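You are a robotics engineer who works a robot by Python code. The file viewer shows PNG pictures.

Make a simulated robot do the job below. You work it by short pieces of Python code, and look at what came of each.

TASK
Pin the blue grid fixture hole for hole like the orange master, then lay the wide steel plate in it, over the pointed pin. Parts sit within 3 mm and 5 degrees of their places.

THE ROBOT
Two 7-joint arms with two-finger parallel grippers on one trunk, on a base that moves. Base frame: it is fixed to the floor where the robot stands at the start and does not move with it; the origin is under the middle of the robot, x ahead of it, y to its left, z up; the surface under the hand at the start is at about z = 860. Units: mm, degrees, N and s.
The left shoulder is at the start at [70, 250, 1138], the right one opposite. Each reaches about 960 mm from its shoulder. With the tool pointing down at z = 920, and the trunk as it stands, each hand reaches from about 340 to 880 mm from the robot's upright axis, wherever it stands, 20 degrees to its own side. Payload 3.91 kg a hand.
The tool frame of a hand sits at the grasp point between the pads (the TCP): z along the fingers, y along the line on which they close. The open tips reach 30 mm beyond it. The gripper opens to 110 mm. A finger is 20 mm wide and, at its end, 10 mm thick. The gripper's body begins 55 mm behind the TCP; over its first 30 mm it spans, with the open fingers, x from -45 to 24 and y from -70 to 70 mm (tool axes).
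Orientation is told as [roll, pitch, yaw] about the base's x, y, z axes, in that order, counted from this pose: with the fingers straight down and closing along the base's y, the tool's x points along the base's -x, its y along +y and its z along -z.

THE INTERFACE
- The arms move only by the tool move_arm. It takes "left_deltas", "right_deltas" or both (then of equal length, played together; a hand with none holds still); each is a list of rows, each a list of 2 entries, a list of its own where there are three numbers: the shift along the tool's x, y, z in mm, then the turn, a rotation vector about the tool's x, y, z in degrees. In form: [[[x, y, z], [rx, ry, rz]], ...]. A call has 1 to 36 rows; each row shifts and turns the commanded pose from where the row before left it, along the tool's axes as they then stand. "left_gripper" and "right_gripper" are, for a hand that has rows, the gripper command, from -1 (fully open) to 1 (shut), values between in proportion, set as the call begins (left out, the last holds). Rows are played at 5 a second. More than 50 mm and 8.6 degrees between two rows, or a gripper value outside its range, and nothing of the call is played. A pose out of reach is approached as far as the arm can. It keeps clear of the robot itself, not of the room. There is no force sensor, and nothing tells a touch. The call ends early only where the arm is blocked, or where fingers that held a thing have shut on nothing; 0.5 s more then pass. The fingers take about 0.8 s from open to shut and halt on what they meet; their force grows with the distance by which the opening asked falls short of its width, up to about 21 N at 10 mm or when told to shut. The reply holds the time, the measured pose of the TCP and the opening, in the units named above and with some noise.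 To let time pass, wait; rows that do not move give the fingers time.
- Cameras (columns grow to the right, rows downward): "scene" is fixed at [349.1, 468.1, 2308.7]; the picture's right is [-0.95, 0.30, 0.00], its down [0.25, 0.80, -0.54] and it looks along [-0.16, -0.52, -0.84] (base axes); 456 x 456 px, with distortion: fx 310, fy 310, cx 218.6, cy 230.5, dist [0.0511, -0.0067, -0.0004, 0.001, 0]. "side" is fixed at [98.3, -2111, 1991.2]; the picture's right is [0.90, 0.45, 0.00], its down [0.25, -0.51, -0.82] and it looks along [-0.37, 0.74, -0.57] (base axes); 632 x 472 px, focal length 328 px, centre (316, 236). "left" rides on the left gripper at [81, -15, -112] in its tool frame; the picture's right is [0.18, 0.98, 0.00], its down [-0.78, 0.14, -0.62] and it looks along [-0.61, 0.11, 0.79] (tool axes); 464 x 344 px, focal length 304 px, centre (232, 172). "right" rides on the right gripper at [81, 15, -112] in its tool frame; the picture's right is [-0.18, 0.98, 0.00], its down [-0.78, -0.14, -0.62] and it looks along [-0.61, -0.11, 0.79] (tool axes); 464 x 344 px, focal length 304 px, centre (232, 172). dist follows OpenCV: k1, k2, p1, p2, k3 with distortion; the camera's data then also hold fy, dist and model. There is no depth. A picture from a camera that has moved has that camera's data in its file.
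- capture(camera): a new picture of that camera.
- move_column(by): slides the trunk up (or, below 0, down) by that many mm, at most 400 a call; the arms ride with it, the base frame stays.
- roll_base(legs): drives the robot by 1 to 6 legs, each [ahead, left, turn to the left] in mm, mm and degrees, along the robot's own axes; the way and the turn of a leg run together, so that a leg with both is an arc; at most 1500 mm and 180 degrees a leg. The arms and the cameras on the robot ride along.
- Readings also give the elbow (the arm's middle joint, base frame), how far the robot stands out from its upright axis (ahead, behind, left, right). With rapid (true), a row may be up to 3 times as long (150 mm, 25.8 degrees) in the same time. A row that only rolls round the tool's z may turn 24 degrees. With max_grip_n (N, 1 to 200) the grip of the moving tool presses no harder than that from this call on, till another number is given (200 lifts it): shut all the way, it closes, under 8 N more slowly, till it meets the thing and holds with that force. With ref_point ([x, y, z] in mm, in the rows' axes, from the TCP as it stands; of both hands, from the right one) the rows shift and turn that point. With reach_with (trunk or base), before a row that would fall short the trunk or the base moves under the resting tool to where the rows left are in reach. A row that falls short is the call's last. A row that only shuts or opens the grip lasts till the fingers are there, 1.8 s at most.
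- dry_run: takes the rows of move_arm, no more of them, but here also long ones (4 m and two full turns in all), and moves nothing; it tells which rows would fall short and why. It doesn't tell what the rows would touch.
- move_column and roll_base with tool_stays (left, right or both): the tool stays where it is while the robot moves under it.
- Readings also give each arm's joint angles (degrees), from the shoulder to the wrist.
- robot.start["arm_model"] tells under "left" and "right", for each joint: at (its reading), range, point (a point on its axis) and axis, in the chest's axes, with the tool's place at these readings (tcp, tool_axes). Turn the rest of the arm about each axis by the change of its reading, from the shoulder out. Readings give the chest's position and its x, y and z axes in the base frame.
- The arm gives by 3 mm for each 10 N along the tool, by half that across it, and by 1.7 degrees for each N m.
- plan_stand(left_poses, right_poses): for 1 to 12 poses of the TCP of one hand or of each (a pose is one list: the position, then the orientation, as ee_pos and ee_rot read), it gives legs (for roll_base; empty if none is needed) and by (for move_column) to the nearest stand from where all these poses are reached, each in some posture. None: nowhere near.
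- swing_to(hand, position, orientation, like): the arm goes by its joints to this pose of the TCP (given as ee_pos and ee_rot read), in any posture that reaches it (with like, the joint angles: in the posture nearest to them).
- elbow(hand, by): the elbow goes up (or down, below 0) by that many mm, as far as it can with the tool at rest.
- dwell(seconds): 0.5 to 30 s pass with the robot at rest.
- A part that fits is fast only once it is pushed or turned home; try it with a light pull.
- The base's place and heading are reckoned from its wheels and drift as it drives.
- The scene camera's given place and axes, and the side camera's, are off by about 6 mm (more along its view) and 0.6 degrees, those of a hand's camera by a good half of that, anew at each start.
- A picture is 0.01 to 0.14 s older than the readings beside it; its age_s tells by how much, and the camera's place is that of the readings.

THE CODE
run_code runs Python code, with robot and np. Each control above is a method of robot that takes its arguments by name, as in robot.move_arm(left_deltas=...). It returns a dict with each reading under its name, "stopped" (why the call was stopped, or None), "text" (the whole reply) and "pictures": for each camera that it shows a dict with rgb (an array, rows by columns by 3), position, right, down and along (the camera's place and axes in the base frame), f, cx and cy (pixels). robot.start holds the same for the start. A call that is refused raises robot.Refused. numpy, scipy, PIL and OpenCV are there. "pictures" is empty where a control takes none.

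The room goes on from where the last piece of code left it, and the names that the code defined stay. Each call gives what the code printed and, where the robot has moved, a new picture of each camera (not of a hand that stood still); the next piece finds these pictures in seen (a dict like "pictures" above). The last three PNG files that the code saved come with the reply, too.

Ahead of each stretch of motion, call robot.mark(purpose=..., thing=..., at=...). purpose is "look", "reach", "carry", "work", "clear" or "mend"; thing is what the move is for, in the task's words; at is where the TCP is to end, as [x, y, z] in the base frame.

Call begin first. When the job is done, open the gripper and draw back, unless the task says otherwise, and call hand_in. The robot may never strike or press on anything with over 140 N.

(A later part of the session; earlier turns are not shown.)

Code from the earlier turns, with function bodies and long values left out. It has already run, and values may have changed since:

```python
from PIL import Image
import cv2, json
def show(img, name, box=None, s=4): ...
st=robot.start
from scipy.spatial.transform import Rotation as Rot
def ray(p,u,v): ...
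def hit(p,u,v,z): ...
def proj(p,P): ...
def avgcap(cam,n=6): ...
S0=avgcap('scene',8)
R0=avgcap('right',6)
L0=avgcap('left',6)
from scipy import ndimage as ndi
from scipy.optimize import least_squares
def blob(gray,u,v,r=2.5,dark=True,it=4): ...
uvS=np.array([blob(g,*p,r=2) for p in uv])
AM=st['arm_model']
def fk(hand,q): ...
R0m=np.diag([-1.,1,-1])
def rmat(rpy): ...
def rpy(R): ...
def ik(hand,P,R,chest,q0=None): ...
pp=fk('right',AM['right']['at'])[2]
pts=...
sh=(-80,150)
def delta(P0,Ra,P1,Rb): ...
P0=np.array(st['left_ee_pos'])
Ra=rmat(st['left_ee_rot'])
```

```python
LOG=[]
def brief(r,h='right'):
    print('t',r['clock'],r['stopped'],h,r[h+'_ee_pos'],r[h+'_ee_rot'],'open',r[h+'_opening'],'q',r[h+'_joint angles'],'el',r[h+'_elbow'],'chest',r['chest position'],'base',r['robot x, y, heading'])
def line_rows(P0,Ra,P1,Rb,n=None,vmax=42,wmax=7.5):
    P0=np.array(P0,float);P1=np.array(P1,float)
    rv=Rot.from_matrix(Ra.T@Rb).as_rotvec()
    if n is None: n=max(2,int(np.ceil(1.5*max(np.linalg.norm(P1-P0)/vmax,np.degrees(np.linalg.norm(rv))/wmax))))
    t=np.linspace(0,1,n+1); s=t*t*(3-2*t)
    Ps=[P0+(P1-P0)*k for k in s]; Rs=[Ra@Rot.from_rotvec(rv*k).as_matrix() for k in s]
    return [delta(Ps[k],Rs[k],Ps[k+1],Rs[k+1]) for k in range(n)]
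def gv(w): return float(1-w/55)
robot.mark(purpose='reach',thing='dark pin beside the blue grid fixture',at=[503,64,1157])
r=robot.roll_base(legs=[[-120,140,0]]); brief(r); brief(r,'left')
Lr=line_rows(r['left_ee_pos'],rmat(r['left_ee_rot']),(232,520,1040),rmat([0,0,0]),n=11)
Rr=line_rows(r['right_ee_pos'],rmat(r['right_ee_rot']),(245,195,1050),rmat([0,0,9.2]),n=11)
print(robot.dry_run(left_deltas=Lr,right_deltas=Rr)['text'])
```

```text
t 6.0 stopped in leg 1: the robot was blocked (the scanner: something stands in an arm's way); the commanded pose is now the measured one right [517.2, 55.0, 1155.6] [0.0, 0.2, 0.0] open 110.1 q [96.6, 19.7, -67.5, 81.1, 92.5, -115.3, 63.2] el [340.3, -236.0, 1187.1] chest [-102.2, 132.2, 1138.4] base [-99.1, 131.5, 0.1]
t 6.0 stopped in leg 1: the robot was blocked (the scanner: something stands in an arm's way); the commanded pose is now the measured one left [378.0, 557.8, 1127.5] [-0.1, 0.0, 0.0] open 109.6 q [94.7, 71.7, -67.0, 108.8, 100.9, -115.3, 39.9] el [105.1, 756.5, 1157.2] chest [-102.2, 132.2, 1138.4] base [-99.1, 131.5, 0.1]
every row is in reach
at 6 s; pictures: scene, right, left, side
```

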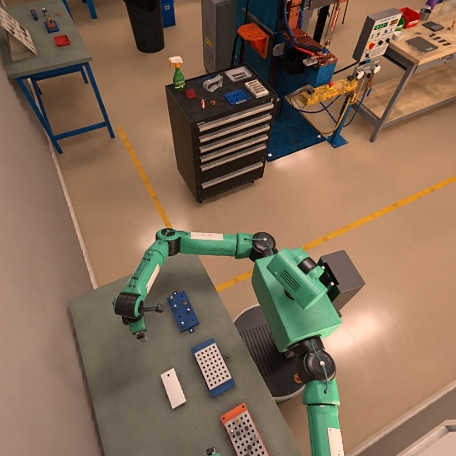

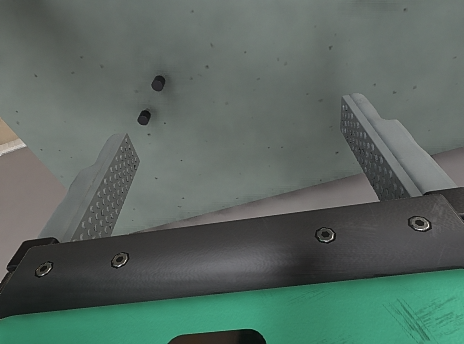

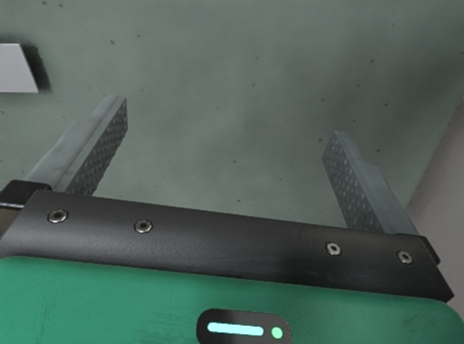

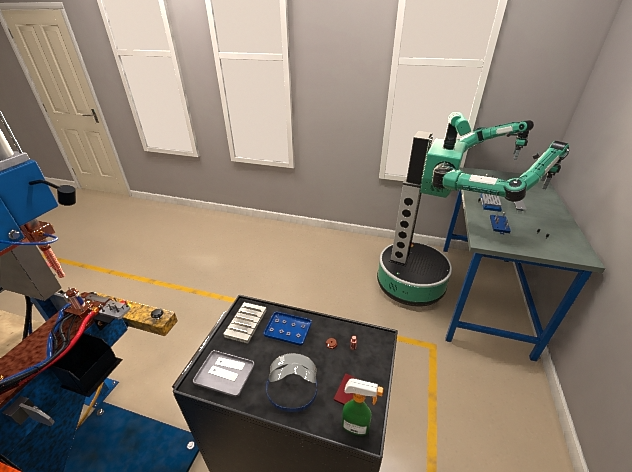

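```python
print(r['text'])
R1=avgcap('right',6); L1=avgcap('left',6); S1=avgcap('scene',6); D1=avgcap('side',8)
VIEWS=[dict(p=R1,pos=np.array(r['right_ee_pos']),rot=np.array(r['right_ee_rot']))]
for uv in [(463,92),(409,203)]: print('table left edge',hit(L1,*uv,860))
for uv in [(130,197),(250,221),(385,247)]: print('skirting foot (side)',hit(D1,*uv,0))
for uv in [(456,383),(340,455)]: print('skirting (scene)',hit(S1,*uv,0))
show(D1['rgb'],'a.png',(465,165,560,245),12)
show(S1['rgb'],'b.png',(200,300,456,456),4)
show(D1['rgb'],'c.png',(340,60,632,320),4)
```

```text
clock: 6.0
left_ee_pos: [378.0, 557.8, 1127.5]
left_ee_rot: [-0.1, 0.0, 0.0]
left_opening: 109.6
left_joint angles: [94.7, 71.7, -67.0, 108.8, 100.9, -115.3, 39.9]
left_elbow: [105.1, 756.5, 1157.2]
right_ee_pos: [517.2, 55.0, 1155.6]
right_ee_rot: [0.0, 0.2, 0.0]
right_opening: 110.1
right_joint angles: [96.6, 19.7, -67.5, 81.1, 92.5, -115.3, 63.2]
right_elbow: [340.3, -236.0, 1187.1]
trunk travel left (down, up): [-573.0, 367.0]
robot x, y, heading: [-99.1, 131.5, 0.1]
stands out: [677.0, 290.0, 703.0, 450.0]
chest position: [-102.2, 132.2, 1138.4]
chest axes: [[1.0, 0.0011, -0.0039], [-0.0011, 1.0, -0.0013], [0.0039, 0.0013, 1.0]]
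stopped in leg 1: the robot was blocked (the scanner: something stands in an arm's way); the commanded pose is now the measured one
table left edge [402.1  869.51 860.  ]
table left edge [598.42 905.73 860.  ]
skirting foot (side) [-3702.16   178.44     0.  ]
skirting foot (side) [-1982.8    388.85     0.  ]
skirting foot (side) [-464.19  591.7    -0.  ]
skirting (scene) [-1221.51   648.9      0.  ]
skirting (scene) [-306.95  772.5     0.  ]
at 6 s; pictures: a.png, b.png, c.png
```

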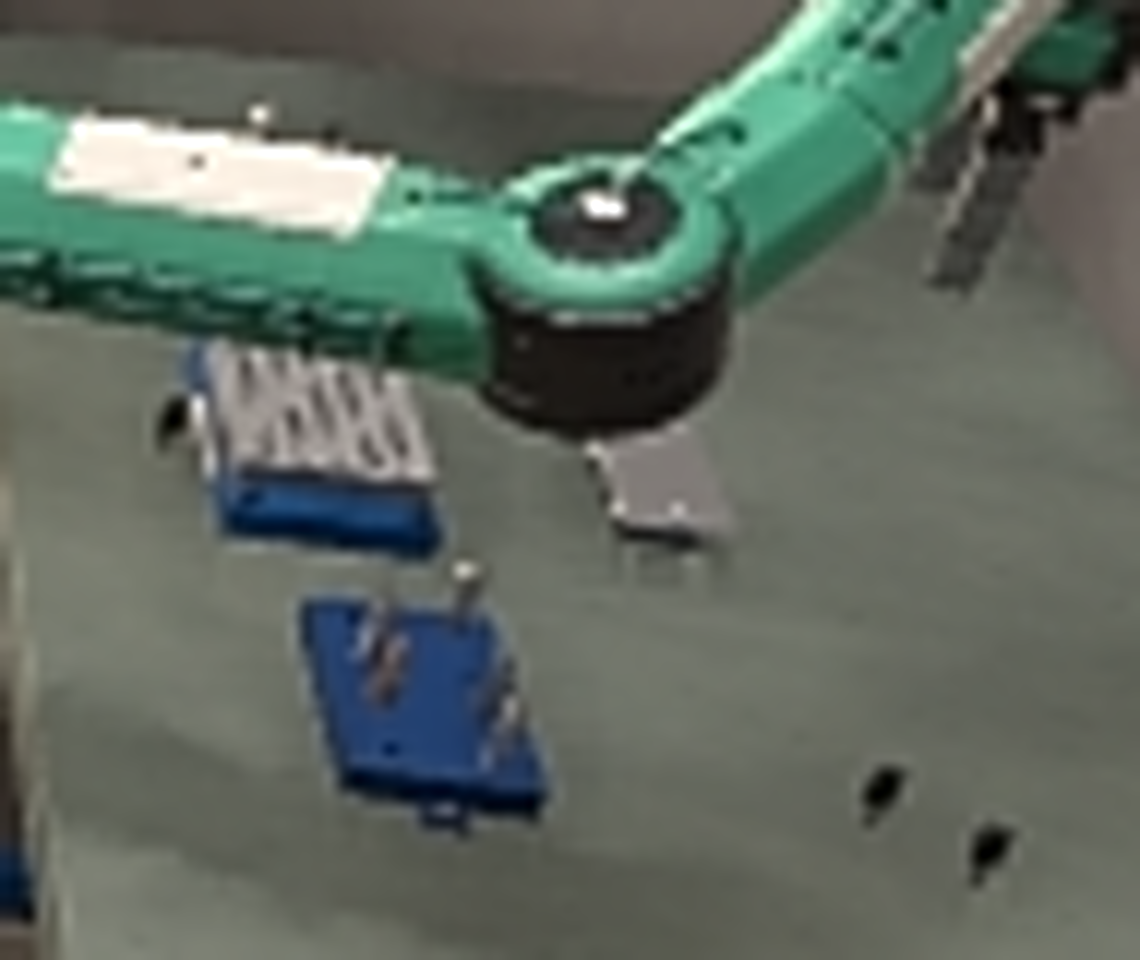

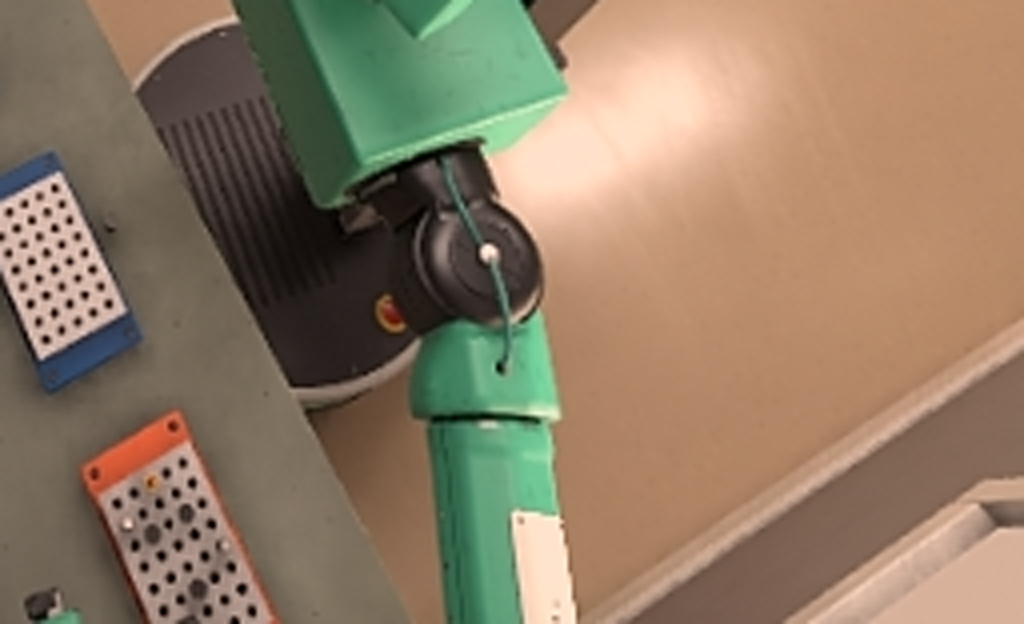

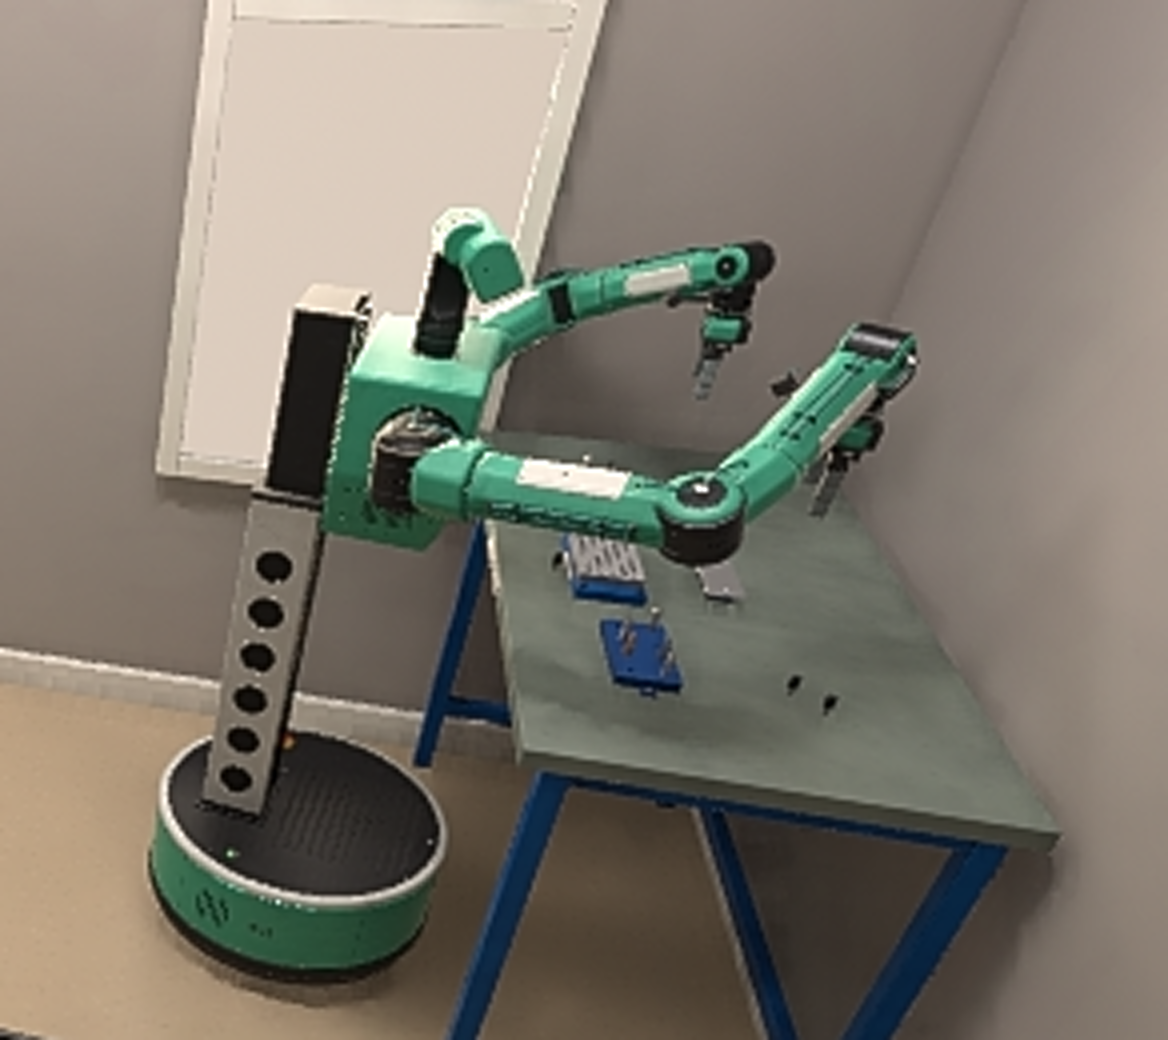

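```python
def cam_in_tool(p,pos,rot):
    R=rmat(rot); C=np.array([p['right'],p['down'],p['along']]).T
    U,_,Vt=np.linalg.svd(R.T@C)
    return R.T@(p['position']-np.array(pos)),U@Vt
print(cam_in_tool(R1,r['right_ee_pos'],r['right_ee_rot']),cam_in_tool(R0,st['right_ee_pos'],st['right_ee_rot']))
tL,RL=cam_in_tool(L1,r['left_ee_pos'],r['left_ee_rot']); print(tL,cam_in_tool(L0,st['left_ee_pos'],st['left_ee_rot'])[0])
def mkcam(P,R,t,Rc,f=304.3):
    C=R@Rc; return dict(position=np.array(P)+R@t,right=C[:,0],down=C[:,1],along=C[:,2],f=f,cx=232,cy=172)
chest=np.array(r['chest position'])
def elb_max_y(P,R):
    sh=chest+[65.6,248.5,0.9]; w=np.array(P)-R[:,2]*190; d=np.linalg.norm(w-sh); a=(w-sh)/d
    l=(400.5**2+d*d-370.5**2)/(2*d); rad=np.sqrt(400.5**2-l*l); n=np.array([-0.16,0.987,0]); m=n-a*(a@n); m/=np.linalg.norm(m)
    e=sh+a*l+rad*m; return e, e@n
print(elb_max_y(r['left_ee_pos'],rmat([0,0,0])), np.array(r['left_elbow'])@[-0.16,0.987,0])
tg=np.array([(304,453,940),(233,441,900),(213,566,900),(284,578,940),(248,572,940),(349,177,900),(278,166,900),(258,290,900),(329,302,900)])
for P,yaw,tilt in [((410,510,1040),-165,12),((400,500,1050),-170,10),((420,500,1060),-160,10)]:
    R=Rot.from_euler('y',tilt,degrees=True).as_matrix()@rmat([0,0,yaw])
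    q0=np.array(AM['left']['at']);q0[6]=-120
    print(P,ik('left',np.array(P,float),R,chest,q0),elb_max_y(P,R)); print(proj(mkcam(P,R,tL,RL),tg).round(0).tolist())
```

```text
(array([  81.5 ,   13.8 , -113.82]), array([[-0.18, -0.77, -0.61],
       [ 0.98, -0.14, -0.11],
       [ 0.  , -0.62,  0.79]])) (array([  82.01,   13.16, -111.51]), array([[-0.18, -0.77, -0.61],
       [ 0.98, -0.14, -0.11],
       [ 0.  , -0.62,  0.79]]))
[  80.8   -14.59 -111.17] [  79.67  -15.34 -111.5 ]
(array([  83.24,  755.89, 1211.92]), np.float64(732.7425495126912)) 729.8495
(410, 510, 1040) (array([ 115.62,   62.31, -110.4 ,  103.15,  109.64,  -99.33, -125.66]), np.float64(0.0006355136548148901), array([ 148.61,  726.04, 1221.77])) (array([ 154.7 ,  730.01, 1181.62]), np.float64(695.7651001332197))
[[248.0, 174.0], [232.0, 185.0], [128.0, 160.0], [115.0, 140.0], [116.0, 165.0], [474.0, 205.0], [429.0, 233.0], [345.0, 213.0], [380.0, 179.0]]
(400, 500, 1050) (array([ 116.74,   63.19, -109.31,  106.31,  109.46,  -98.95, -128.13]), np.float64(0.0006245962569465641), array([ 142.17,  729.04, 1223.34])) (array([ 148.71,  732.42, 1187.78]), np.float64(699.1080596079112))
[[250.0, 160.0], [238.0, 178.0], [132.0, 159.0], [115.0, 136.0], [119.0, 163.0], [492.0, 178.0], [447.0, 213.0], [356.0, 198.0], [388.0, 158.0]]
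(420, 500, 1060) (array([ 117.82,   60.5 , -110.51,  102.17,  110.46,  -99.02, -120.04]), np.float64(0.0006136057075708778), array([ 154.86,  719.46, 1233.87])) (array([ 162.71,  723.86, 1193.31]), np.float64(688.4142450045957))
[[225.0, 166.0], [210.0, 180.0], [110.0, 148.0], [99.0, 125.0], [98.0, 151.0], [430.0, 210.0], [390.0, 236.0], [315.0, 213.0], [347.0, 181.0]]
at 6 s; pictures: none, as the robot has not moved
```

```python
PL=np.array([392,505,1040.]); RLt=Rot.from_euler('y',20,degrees=True).as_matrix()@rmat([0,0,-168])
print(proj(mkcam(PL,RLt,tL,RL),tg).round(0).tolist())
Pa=np.array(r['left_ee_pos']); n=28
Ps=[];Rs=[]
for k in range(n+1):
    t=k/n; s=min(1,t*1.6); s=s*s*(3-2*s); u=0.5*t+0.5*t*t*(3-2*t)
    sz=t*t*(3-2*t)
    Ps.append(Pa+(PL-Pa)*[s,s,sz]); Rs.append(Rot.from_euler('y',20*s,degrees=True).as_matrix()@rmat([0,0,-168*u]))
print([round(elb_max_y(P,R)[1]) for P,R in zip(Ps,Rs)])
Lr=[delta(Ps[k],Rs[k],Ps[k+1],Rs[k+1]) for k in range(n)]
print(max(np.linalg.norm(x[1]) for x in Lr))
Rr=line_rows(r['right_ee_pos'],rmat(r['right_ee_rot']),(245,195,1040),rmat([0,0,9.2]),n=n)
d=robot.dry_run(left_deltas=Lr,right_deltas=Rr); print(d)
```

```text
[[264.0, 141.0], [249.0, 152.0], [141.0, 126.0], [124.0, 107.0], [127.0, 133.0], [517.0, 171.0], [461.0, 201.0], [370.0, 179.0], [410.0, 144.0]]
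[733, 732, 731, 730, 727, 725, 721, 718, 714, 710, 706, 702, 699, 695, 693, 690, 689, 688, 689, 689, 689, 690, 690, 690, 690, 690, 691, 691, 691]
7.5888464416794905
{'stopped': None, 'text': 'every row is in reach', 'every row is in reach': '', 'pictures': {}}
at 6 s; pictures: scene, side
```

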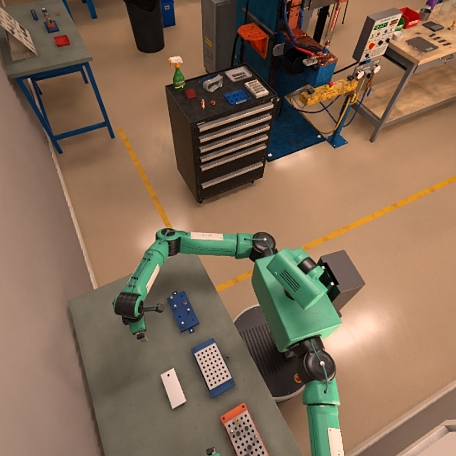

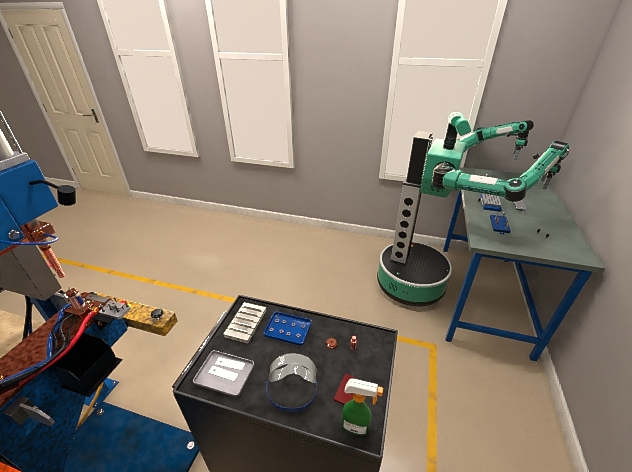

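```python
PL=np.array([398,515,1040.]); Ps=[];Rs=[]
for k in range(n+1):
    t=k/n; s=min(1,t*1.6); s=s*s*(3-2*s); u=0.5*t+0.5*t*t*(3-2*t); sz=t*t*(3-2*t)
    Ps.append(Pa+(PL-Pa)*[s,s,sz]); Rs.append(Rot.from_euler('y',20*s,degrees=True).as_matrix()@rmat([0,0,-173*u]))
Lr=[delta(Ps[k],Rs[k],Ps[k+1],Rs[k+1]) for k in range(n)]
print(elb_max_y(Ps[-1],Rs[-1]))
CMD=dict(P=np.array([240,205,1030.]),R=rmat([0,0,9.2]))
Rr=line_rows(r['right_ee_pos'],rmat(r['right_ee_rot']),CMD['P'],CMD['R'],n=n)
robot.mark(purpose='look',thing='orange master',at=PL.tolist())
r=robot.move_arm(left_deltas=Lr,right_deltas=Rr,right_gripper=gv(32)); brief(r); brief(r,'left')
def snap(r,name=None,n=5):
    p=avgcap('right',n); VIEWS.append(dict(p=p,pos=np.array(r['right_ee_pos']),rot=np.array(r['right_ee_rot']),op=r['right_opening'],cmd=CMD['P'].copy(),q=r['right_joint angles'],name=name)); return p
R2=snap(r); L2=avgcap('left',8)
show(L2['rgb'],'a.png',(110,60,330,220),5)
show(R2['rgb'],'b.png',(60,0,464,240),3)
```

```text
(array([ 161.57,  726.59, 1177.94]), np.float64(691.2904622049764))
t 12.6 None right [237.9, 203.0, 1030.3] [0.1, 0.1, 9.2] open 32.2 q [103.5, 7.3, -86.9, 118.8, 103.9, -87.7, 102.4] el [355.3, -149.4, 1232.0] chest [-102.5, 132.6, 1138.0] base [-99.2, 131.6, 0.1]
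t 12.6 None left [396.7, 513.5, 1040.8] [-2.5, -19.8, -172.1] open 109.6 q [106.1, 62.6, -98.2, 101.8, 111.5, -109.6, -131.0] el [155.7, 729.5, 1191.7] chest [-102.5, 132.6, 1138.0] base [-99.2, 131.6, 0.1]
at 13 s; pictures: scene, right, left, side, a.png, b.png
```

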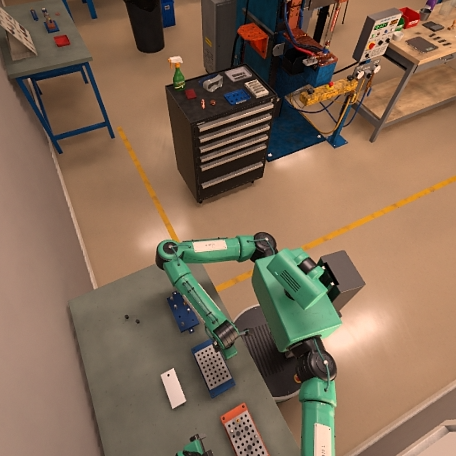

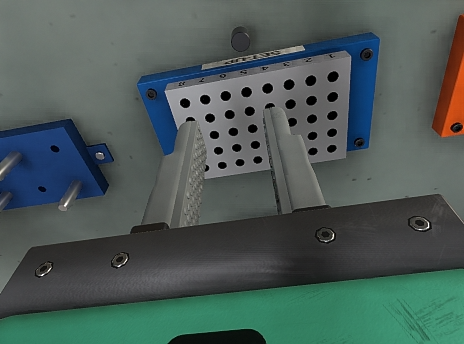

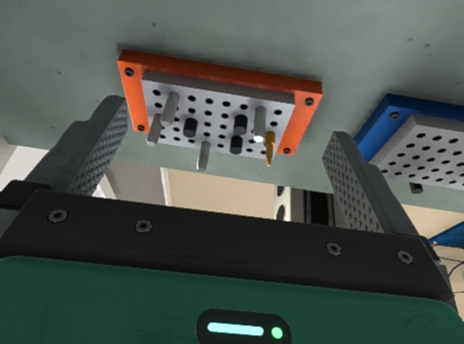

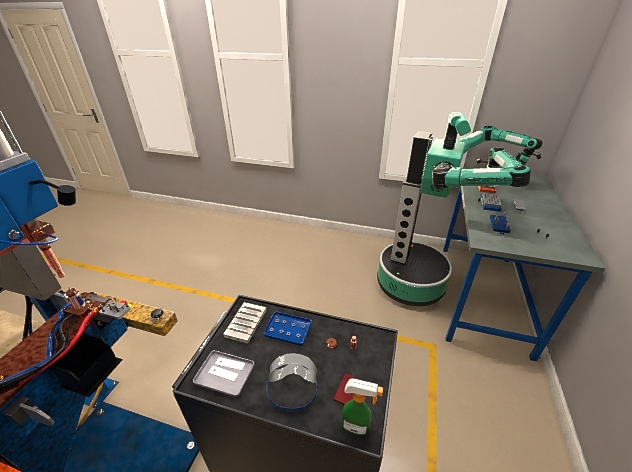

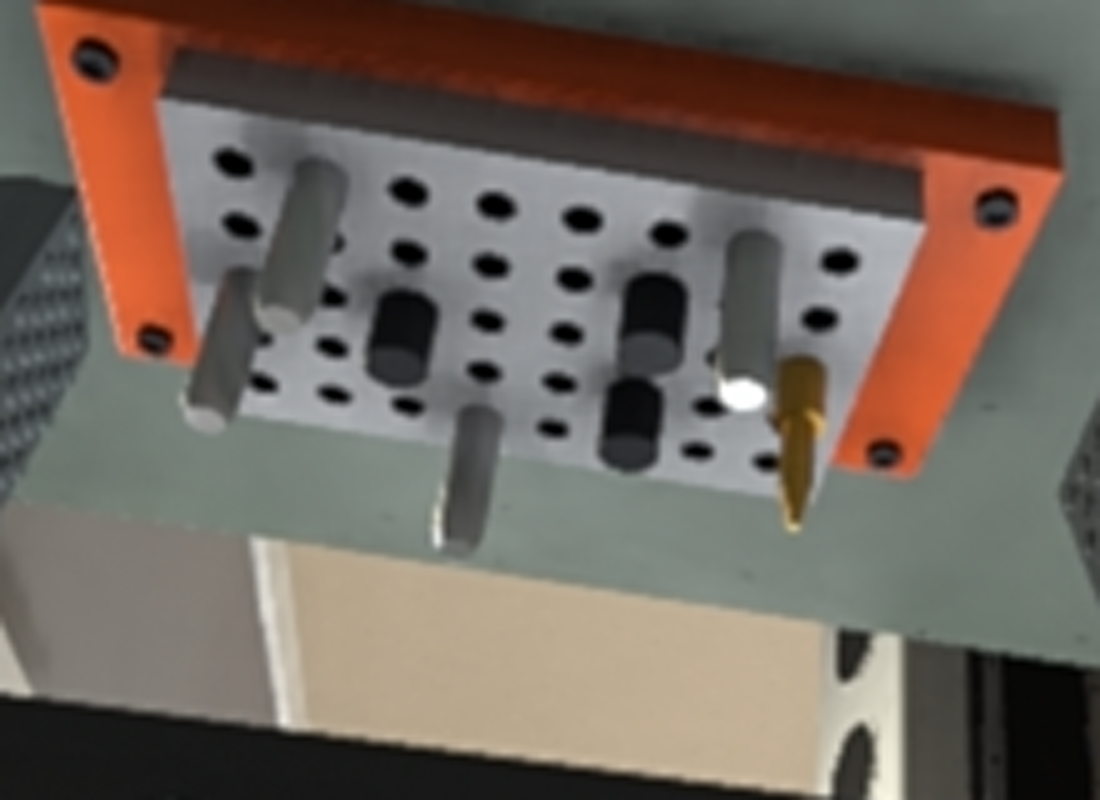

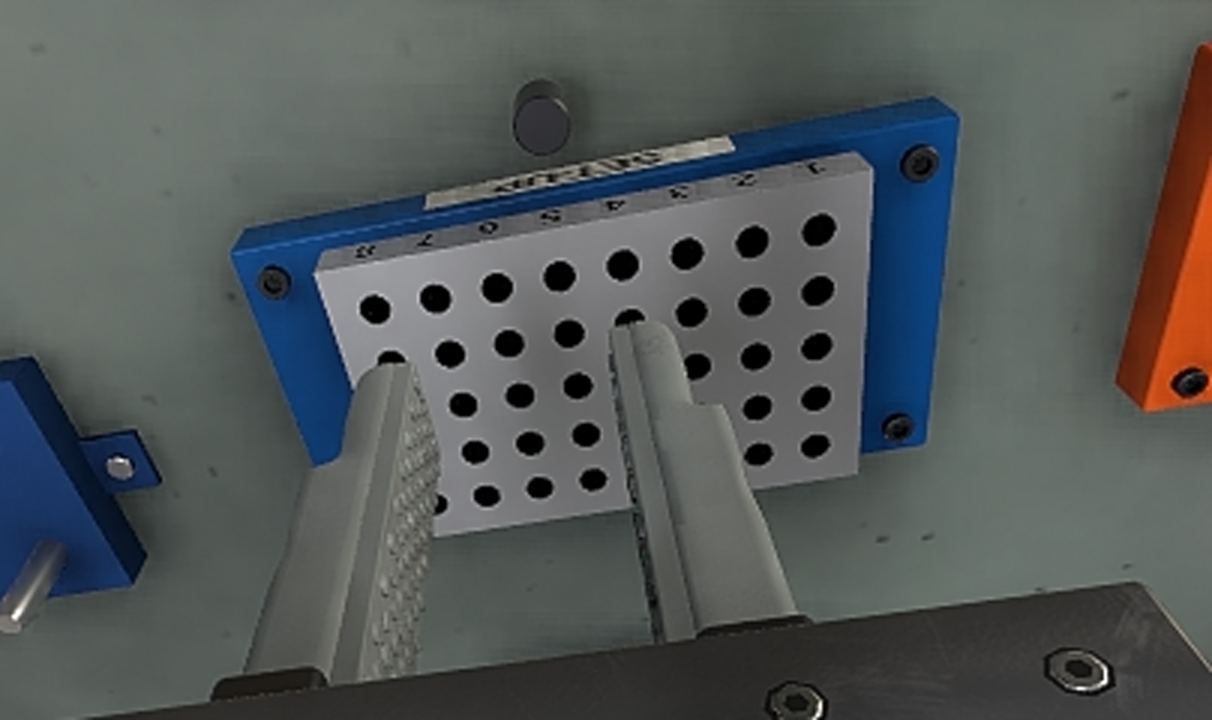

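```python
def gridpts(G,ij=ij,h=0):
    x0,y0,z,th,pt=G; th=np.radians(th)
    ei=np.array([-np.cos(th),-np.sin(th),0]); ej=np.array([-np.sin(th),np.cos(th),0])
    ij=np.atleast_2d(ij).astype(float)
    return np.array([x0,y0,z+h])+pt*((ij[:,:1]-2)*ei+(ij[:,1:]-3.5)*ej)
def find_holes(img,thr=45,amin=12,amax=700):
    g=cv2.cvtColor(img,cv2.COLOR_RGB2GRAY).astype(np.float32)
    s=4; G=cv2.resize(g,None,fx=s,fy=s,interpolation=cv2.INTER_CUBIC)
    cs,_=cv2.findContours((G<thr).astype(np.uint8),cv2.RETR_LIST,cv2.CHAIN_APPROX_NONE)
    out=[]
    for c in cs:
        a=cv2.contourArea(c)/s/s
        if a<amin or a>amax or len(c)<12: continue
        (x,y),(w,h),an=cv2.fitEllipse(c)
        p=c[:,0]-[x,y]; ca,sa=np.cos(np.radians(an)),np.sin(np.radians(an))
        rr=np.hypot((p@[ca,sa])/(w/2),(p@[-sa,ca])/(h/2)); e=np.std(rr)*np.sqrt(w*h)/2/s
        if e<0.16: out.append([(x+.5)/s-.5,(y+.5)/s-.5,w/s,h/s,e])
    return np.array(out)
def match(pred,det,tol):
    d=np.linalg.norm(pred[:,None]-det[None,:,:2],axis=2); k=d.argmin(1); ok=d.min(1)<tol
    return np.where(ok)[0],det[k[ok]]
def fitgrid(p,G0,tol=6,free=(0,1,2,3),thr=50):
    det=find_holes(p['rgb'],thr); G=np.array(G0,float)
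    for t in (tol,tol/2,1.5):
        idx,m=match(proj(p,gridpts(G)),det,t)
        def f(x):
            g=G.copy(); g[list(free)]=x; return (proj(p,gridpts(g)[idx])-m[:,:2]).ravel()
        s=least_squares(f,G[list(free)],loss='soft_l1',f_scale=.3); G[list(free)]=s.x
    return G,idx,m,np.sqrt(np.mean(s.fun**2))
for z in (885,890,895,900):
    a,b=hit(R2,60+375/3,309/3,z),hit(R2,60+818/3,229/3,z); print(z,a,b,np.linalg.norm(a-b)/7)
    a,b=hit(L2,110+840/5,60+261/5,z),hit(L2,110+232/5,60+163/5,z); print('  L',a,b,np.linalg.norm(a-b)/7)
c=(hit(R2,60+520/3,395/3,892)+hit(R2,60+695/3,366/3,892))/2
GB,idx,m,e=fitgrid(R2,[c[0],c[1],892,9.2,18]); print(GB,len(idx),e)
print('hole dia',np.mean([mm[3]*((P-R2['position'])@R2['along'])/304.3 for mm,P in zip(m,gridpts(GB)[idx])]))
c=(hit(L2,110+487/5,60+321/5,892)+hit(L2,110+566/5,60+333/5,892))/2
GM,idx,m,e=fitgrid(L2,[c[0],c[1],892,9.2,18],tol=5); print(GM,len(idx),e)
print(cam_in_tool(R2,r['right_ee_pos'],r['right_ee_rot']))
```

```text
885 [275.74 159.08 885.  ] [253.49 289.   885.  ] 18.830605033436225
  L [288.27 443.78 885.  ] [266.19 572.13 885.  ] 18.604299896707936
890 [273.41 159.95 890.  ] [251.59 287.35 890.  ] 18.46467800208302
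  L [292.99 445.76 890.  ] [271.39 571.36 890.  ] 18.207281119569476
895 [271.08 160.83 895.  ] [249.69 285.7  895.  ] 18.098750970729803
  L [297.72 447.73 895.  ] [276.58 570.6  895.  ] 17.81026234243102
900 [268.75 161.71 900.  ] [247.8  284.06 900.  ] 17.732823939376598
  L [302.44 449.7  900.  ] [281.78 569.83 900.  ] 17.413243565292564
[295.18 228.94 896.3    9.57  18.  ] 29 0.05899027989842681
hole dia 8.724668960771051
[248.4  503.08 891.38   9.67  18.  ] 14 0.07737417351422739
(array([  80.95,   14.49, -111.83]), array([[-0.18, -0.78, -0.61],
       [ 0.98, -0.14, -0.11],
       [ 0.  , -0.62,  0.79]]))
at 13 s; pictures: none, as the robot has not moved
```

```python
def circ(C,rad,ax=(0,0,1),n=72):
    ax=np.array(ax,float);ax/=np.linalg.norm(ax); a=np.cross(ax,[0,1,0]);a/=np.linalg.norm(a); b=np.cross(ax,a)
    t=np.linspace(0,2*np.pi,n,endpoint=False)[:,None]; return np.array(C)+rad*(np.cos(t)*a+np.sin(t)*b)
def overlay(p,curves,name,box,s=6,gamma=1.0):
    a=p['rgb'][box[1]:box[3],box[0]:box[2]]; a=(255*(a/255.)**gamma).astype(np.uint8); a=cv2.resize(a,None,fx=s,fy=s,interpolation=cv2.INTER_CUBIC).copy()
    for c in curves:
        col=(255,0,0)
        if isinstance(c,tuple): c,col=c
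        q=(proj(p,c)-box[:2]+.5)*s-.5
        cv2.polylines(a,[np.round(q*16).astype(np.int32)],True,col,1,cv2.LINE_AA,4)
    Image.fromarray(a).save(name)
def pin_curves(B,prof,ax=(0,0,1)): return [circ(np.array(B)+np.array(ax)*h,rr,ax) for h,rr in prof]
LAY=dict(D=[(1,2),(3,2),(2,5)],S=[(0,1),(0,6),(2,7),(4,4)],B=[(2,0)])
PROF=dict(D=[(0,7),(18,7)],S=[(0,5.5),(40,5.5)],B=[(0,5.5),(18,5.5),(18,3.8),(30,3.8),(46,1)])
cv=[]
for k in LAY:
    for h in LAY[k]: cv+=pin_curves(gridpts(GM,[h])[0],PROF[k])
overlay(L2,cv,'a.png',(135,70,305,180),8)
Rt=rmat(r['right_ee_rot']); Pt=R2['position']-Rt@[81,15,-112]
def finger_curves(Pt,Rt,op):
    o=[]
    for sg in(-1,1):
        o.append(Pt+np.array([(10,sg*op/2,-30),(10,sg*op/2,30),(-10,sg*op/2,30),(-10,sg*op/2,-30)])@Rt.T)
        o.append(Pt+np.array([(10,sg*op/2,30),(10,sg*(op/2+10),30),(10,sg*(op/2+10),0),(10,sg*(op/2),0)])@Rt.T)
    return o
overlay(R2,finger_curves(Pt,Rt,32.2),'b.png',(130,90,340,240),6)
```

```text
at 13 s; pictures: a.png, b.png
```

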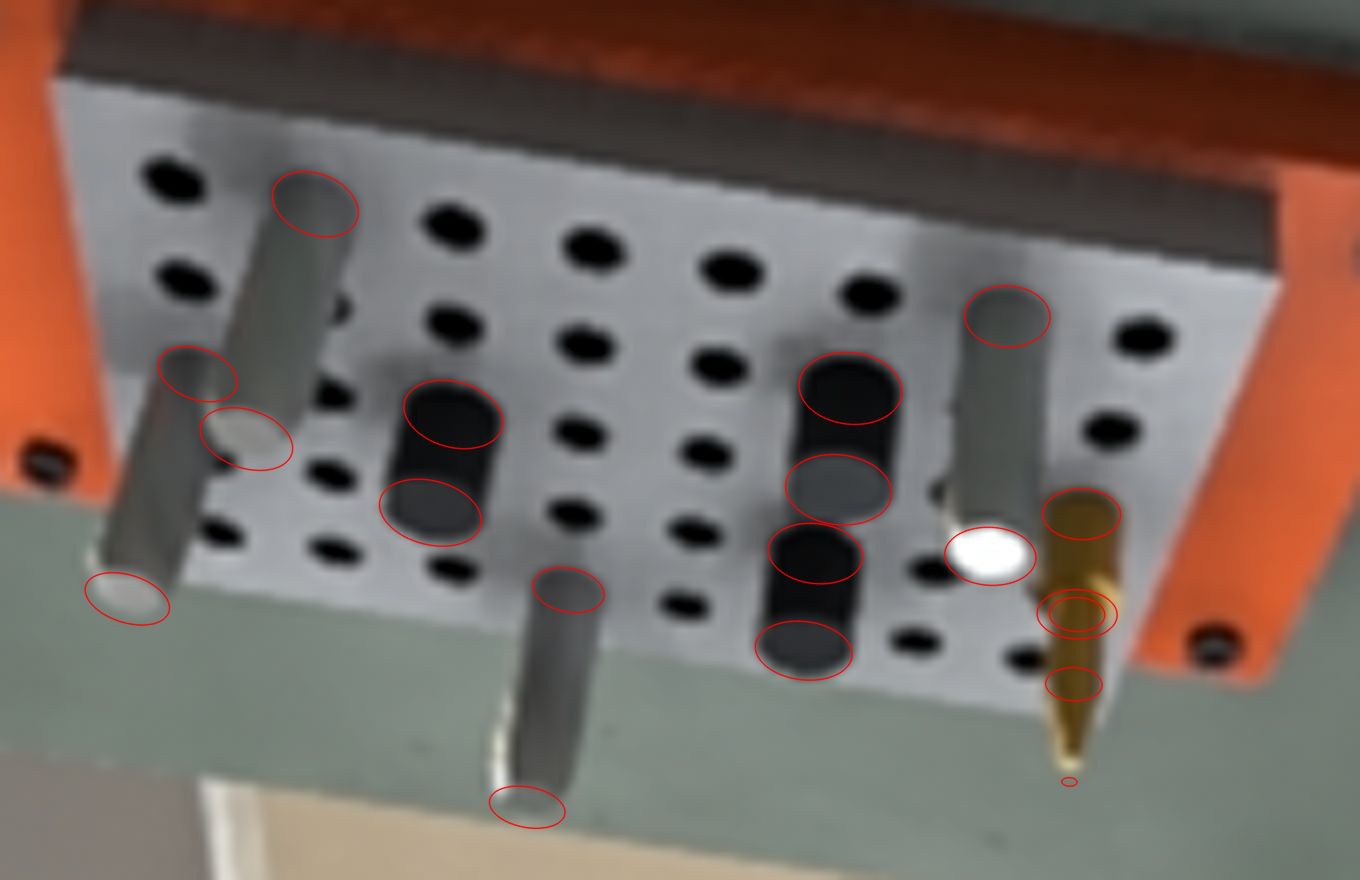

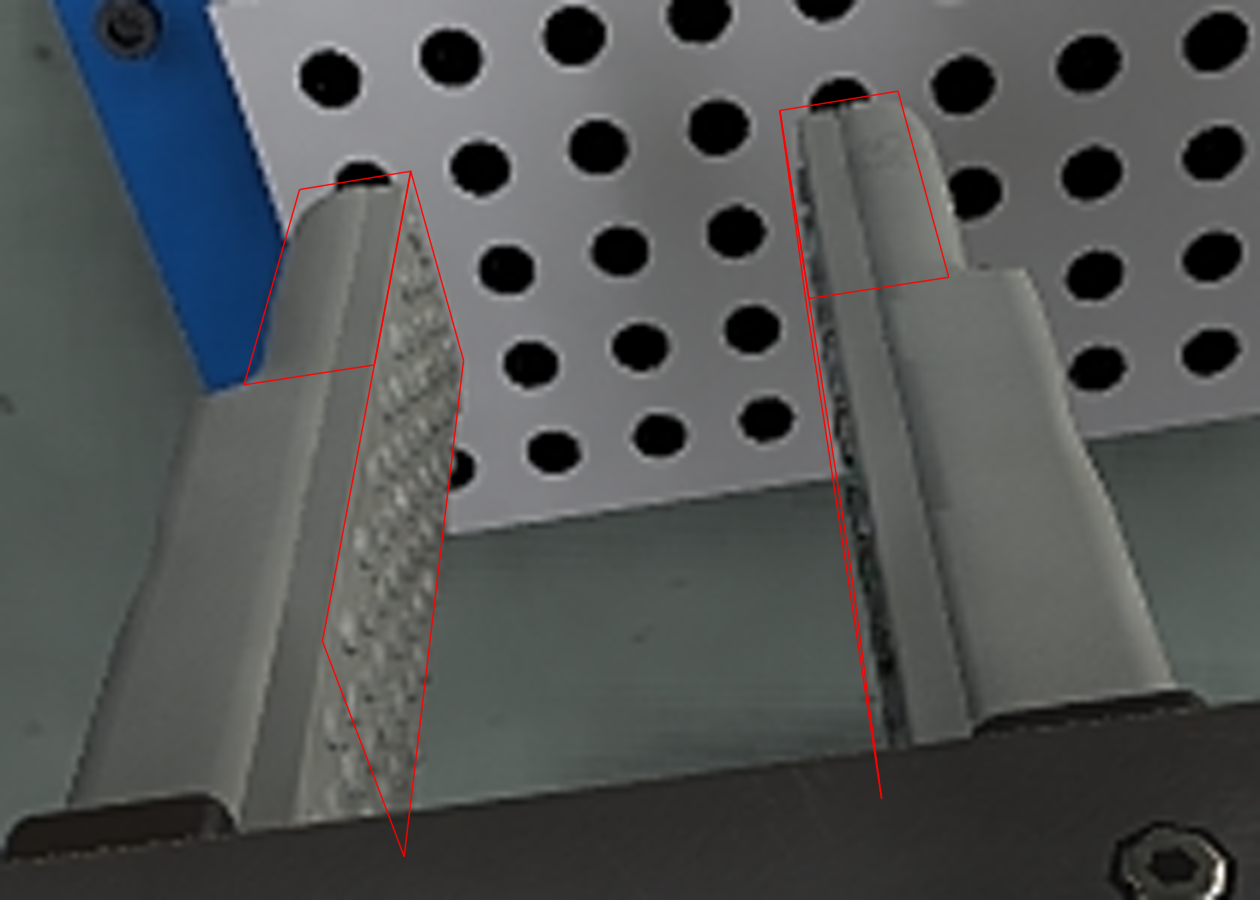

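```python
def cyl_contour(O,T,rad,h0,h1,ax=(0,0,1),parts=('top','sides','bot'),n=24,rad0=None):
    """cylinder on axis through T; from T-ax*h0 (top) down to T-ax*h1. returns points and tangents"""
    ax=np.array(ax,float);ax/=np.linalg.norm(ax); T=np.array(T,float); v=O-T; v=v-ax*(v@ax); d=np.linalg.norm(v); a=v/d; b=np.cross(ax,a)
    ph=np.arccos(rad/d); P=[];Tg=[]
    def arc(h,t,rr):
        t=np.array(t)[:,None]; P.append(T-ax*h+rr*(np.cos(t)*a+np.sin(t)*b)); Tg.append(-np.sin(t)*a+np.cos(t)*b)
    if 'top' in parts: arc(h0,np.linspace(0,2*np.pi,2*n,endpoint=False),rad)
    if 'topfar' in parts: arc(h0,np.pi+np.linspace(-1,1,n),rad)
    if 'topnear' in parts: arc(h0,np.linspace(-1,1,n),rad)
    if 'bot' in parts: arc(h1,np.linspace(-ph,ph,n),rad)
    if 'botmid' in parts: arc(h1,np.linspace(-.8,.8,n//2),rad)
    for nm,sg in(('sideA',1),('sideB',-1)):
        if 'sides' in parts or nm in parts:
            hh=np.linspace(h0,h1,n//2)[:,None]; P.append(T-ax*hh+rad*(np.cos(ph)*a+sg*np.sin(ph)*b)); Tg.append(np.tile(sg*ax,(len(hh),1)))
    return np.vstack(P),np.vstack(Tg)
def cat(*cs): return np.vstack([c[0] for c in cs]),np.vstack([c[1] for c in cs])
def edgefit(p,model,x0,ranges=(4,2.5,1.5,1.2),prior=None,gmin=2.5):
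    img=p['rgb'].astype(float); x=np.array(x0,float)
    co=[ndi.spline_filter(img[...,c]) for c in range(3)]
    for rg in ranges:
        P,T=model(x); q=proj(p,P); t=proj(p,P+.1*T)-q; t/=np.linalg.norm(t,axis=1)[:,None]; nn=np.c_[t[:,1],-t[:,0]]
        s=np.arange(-rg-.5,rg+.51,.1); Q=q[:,None]+nn[:,None]*s[None,:,None]
        pr=np.stack([ndi.map_coordinates(c,[Q[...,1],Q[...,0]],order=3,prefilter=False,mode='nearest') for c in co],-1)
        gr=np.linalg.norm(pr[:,10:]-pr[:,:-10],axis=-1)/1.73; ss=s[5:-5]
        k=gr.argmax(1); gm=gr.max(1); ok=(k>0)&(k<len(ss)-1)&(gm>gmin)&(q[:,0]>1)&(q[:,1]>1)&(q[:,0]<img.shape[1]-2); E=q+nn*ss[k][:,None]; w=np.clip(gm/15,0,1)*ok
        def f(x):
            rr=((proj(p,model(x)[0])-E)*nn).sum(1)*w
            return rr if prior is None else np.r_[rr,prior(x)]
        so=least_squares(f,x,loss='cauchy',f_scale=.4); x=so.x
    res=so.fun[:len(w)][ok]
    return x,dict(n=int(ok.sum()),N=len(ok),mad=float(np.median(abs(res))),E=E[ok],w=w,nn=nn,Eall=E)
def ovpts(p,P,E,name,box,s=10,gamma=.7):
    a=p['rgb'][box[1]:box[3],box[0]:box[2]]; a=(255*(a/255.)**gamma).astype(np.uint8); a=cv2.resize(a,None,fx=s,fy=s,interpolation=cv2.INTER_CUBIC).copy()
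    for pts,col in((proj(p,P),(255,0,0)),(E,(0,255,0))):
        if pts is None: continue
        for q in (np.array(pts)-box[:2]+.5)*s-.5: cv2.circle(a,(int(q[0]*16),int(q[1]*16)),20,col,-1,cv2.LINE_AA,4)
    Image.fromarray(a).save(name)
T0=hit(R2,60+542/3-.3,125/3-.3,893)
md=lambda x:cyl_contour(R2['position'],x,7,0,18)
x,inf=edgefit(R2,md,T0); print(T0,x,inf['n'],inf['mad'])
ovpts(R2,md(x)[0],inf['E'],'a.png',(210,10,270,70),14)
# scene-camera estimate, shifted by the grid's offset
GS=np.array([hit(S0,*p,896.3) for p in uvS]); off=(gridpts(GB)-GS).mean(0); print('scene offset',off)
print(hit(S0,185+592/14-.5,330+355/14-.5,893)+off)
show(R1['rgb'],'b.png',(125,65,180,135),14)
```

```text
[221.27 209.45 893.  ] [218.72 208.97 904.66] 91 0.24101677113320552
scene offset [-8.44 -4.12  0.  ]
[223.77 209.46 893.  ]
at 13 s; pictures: a.png, b.png
```

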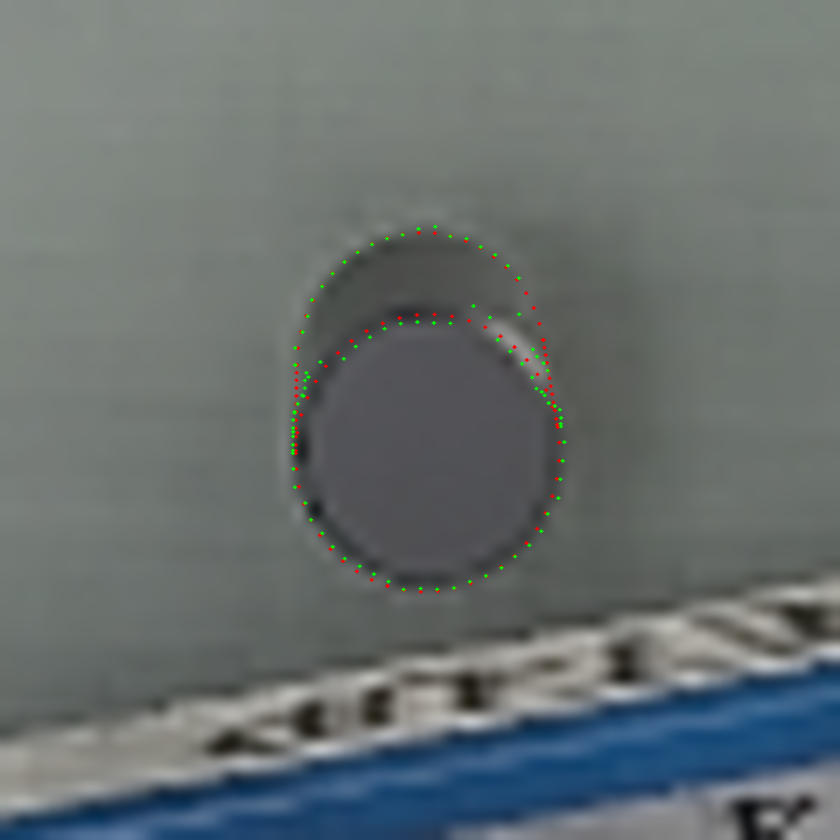

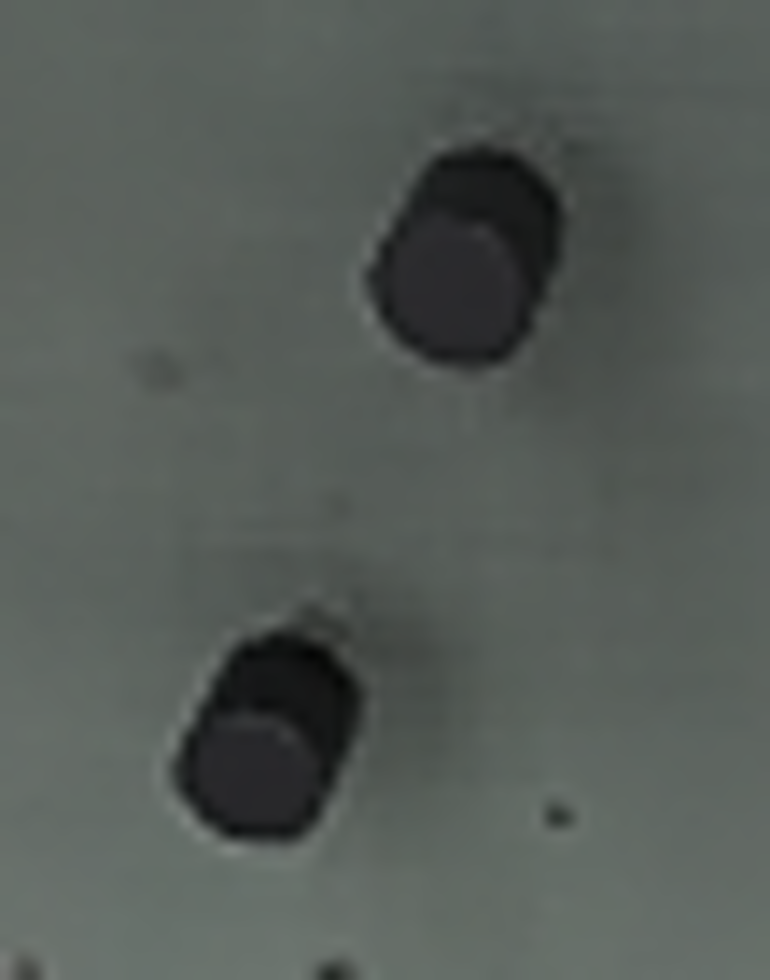

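```python
def camR(p):
    U,_,Vt=np.linalg.svd(np.array([p['right'],p['down'],p['along']]).T); return U@Vt
ts=[cam_in_tool(R0,st['right_ee_pos'],st['right_ee_rot'])]+[cam_in_tool(v['p'],v['pos'],v['rot']) for v in VIEWS]
RC=Rot.from_matrix([t[1] for t in ts]).mean().as_matrix(); TC=np.array([81.,15,-112]); print(np.round(RC,4).tolist())
def tool(p):
    R=camR(p)@RC.T; return p['position']-R@TC,R
def go(P,R=None,g=None,n=None,cur=None,**kw):
    """move right TCP from its present (camera-derived) pose to P"""
    global r
    P0,Ra=tool(VIEWS[-1]['p']) if cur is None else cur
    R=CMD['R'] if R is None else R
    rows=line_rows(P0,Ra,P,R,n)
    if g is not None: kw['right_gripper']=g
    r=robot.move_arm(right_deltas=rows,**kw); CMD['P']=np.array(P,float); CMD['R']=R; brief(r)
    p=snap(r); Pt,Rt=tool(p); print('tool',Pt,rpy(Rt),'err',Pt-P); return p
print(tool(R2)[0],rpy(tool(R2)[1]))
robot.mark(purpose='reach',thing='dark pin beside the blue grid fixture',at=[221,209,910])
R3=go([220.5,209.3,948],rmat([0,0,9.5]))
GB3,idx,m,e=fitgrid(R3,GB); print(GB3,len(idx),e)
show(R3['rgb'],'a.png',(100,30,400,240),4)
```

```text
[[-0.1777, -0.7747, -0.6069], [0.9841, -0.1385, -0.1114], [0.0023, -0.617, 0.787]]
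[ 237.88  202.52 1030.02] [0.16 0.17 9.14]
t 13.9 None right [219.7, 208.3, 948.0] [-0.4, -0.3, 9.9] open 32.2 q [98.0, 4.2, -95.7, 121.5, 93.9, -82.0, 107.0] el [359.9, -127.1, 1191.3] chest [-102.4, 132.7, 1138.5] base [-99.2, 131.6, 0.1]
tool [219.68 207.66 948.28] [-0.32 -0.21  9.73] err [-0.82 -1.64  0.28]
[296.09 229.15 896.94   9.71  18.  ] 11 0.06573552727087259
at 14 s; pictures: scene, right, side, a.png
```

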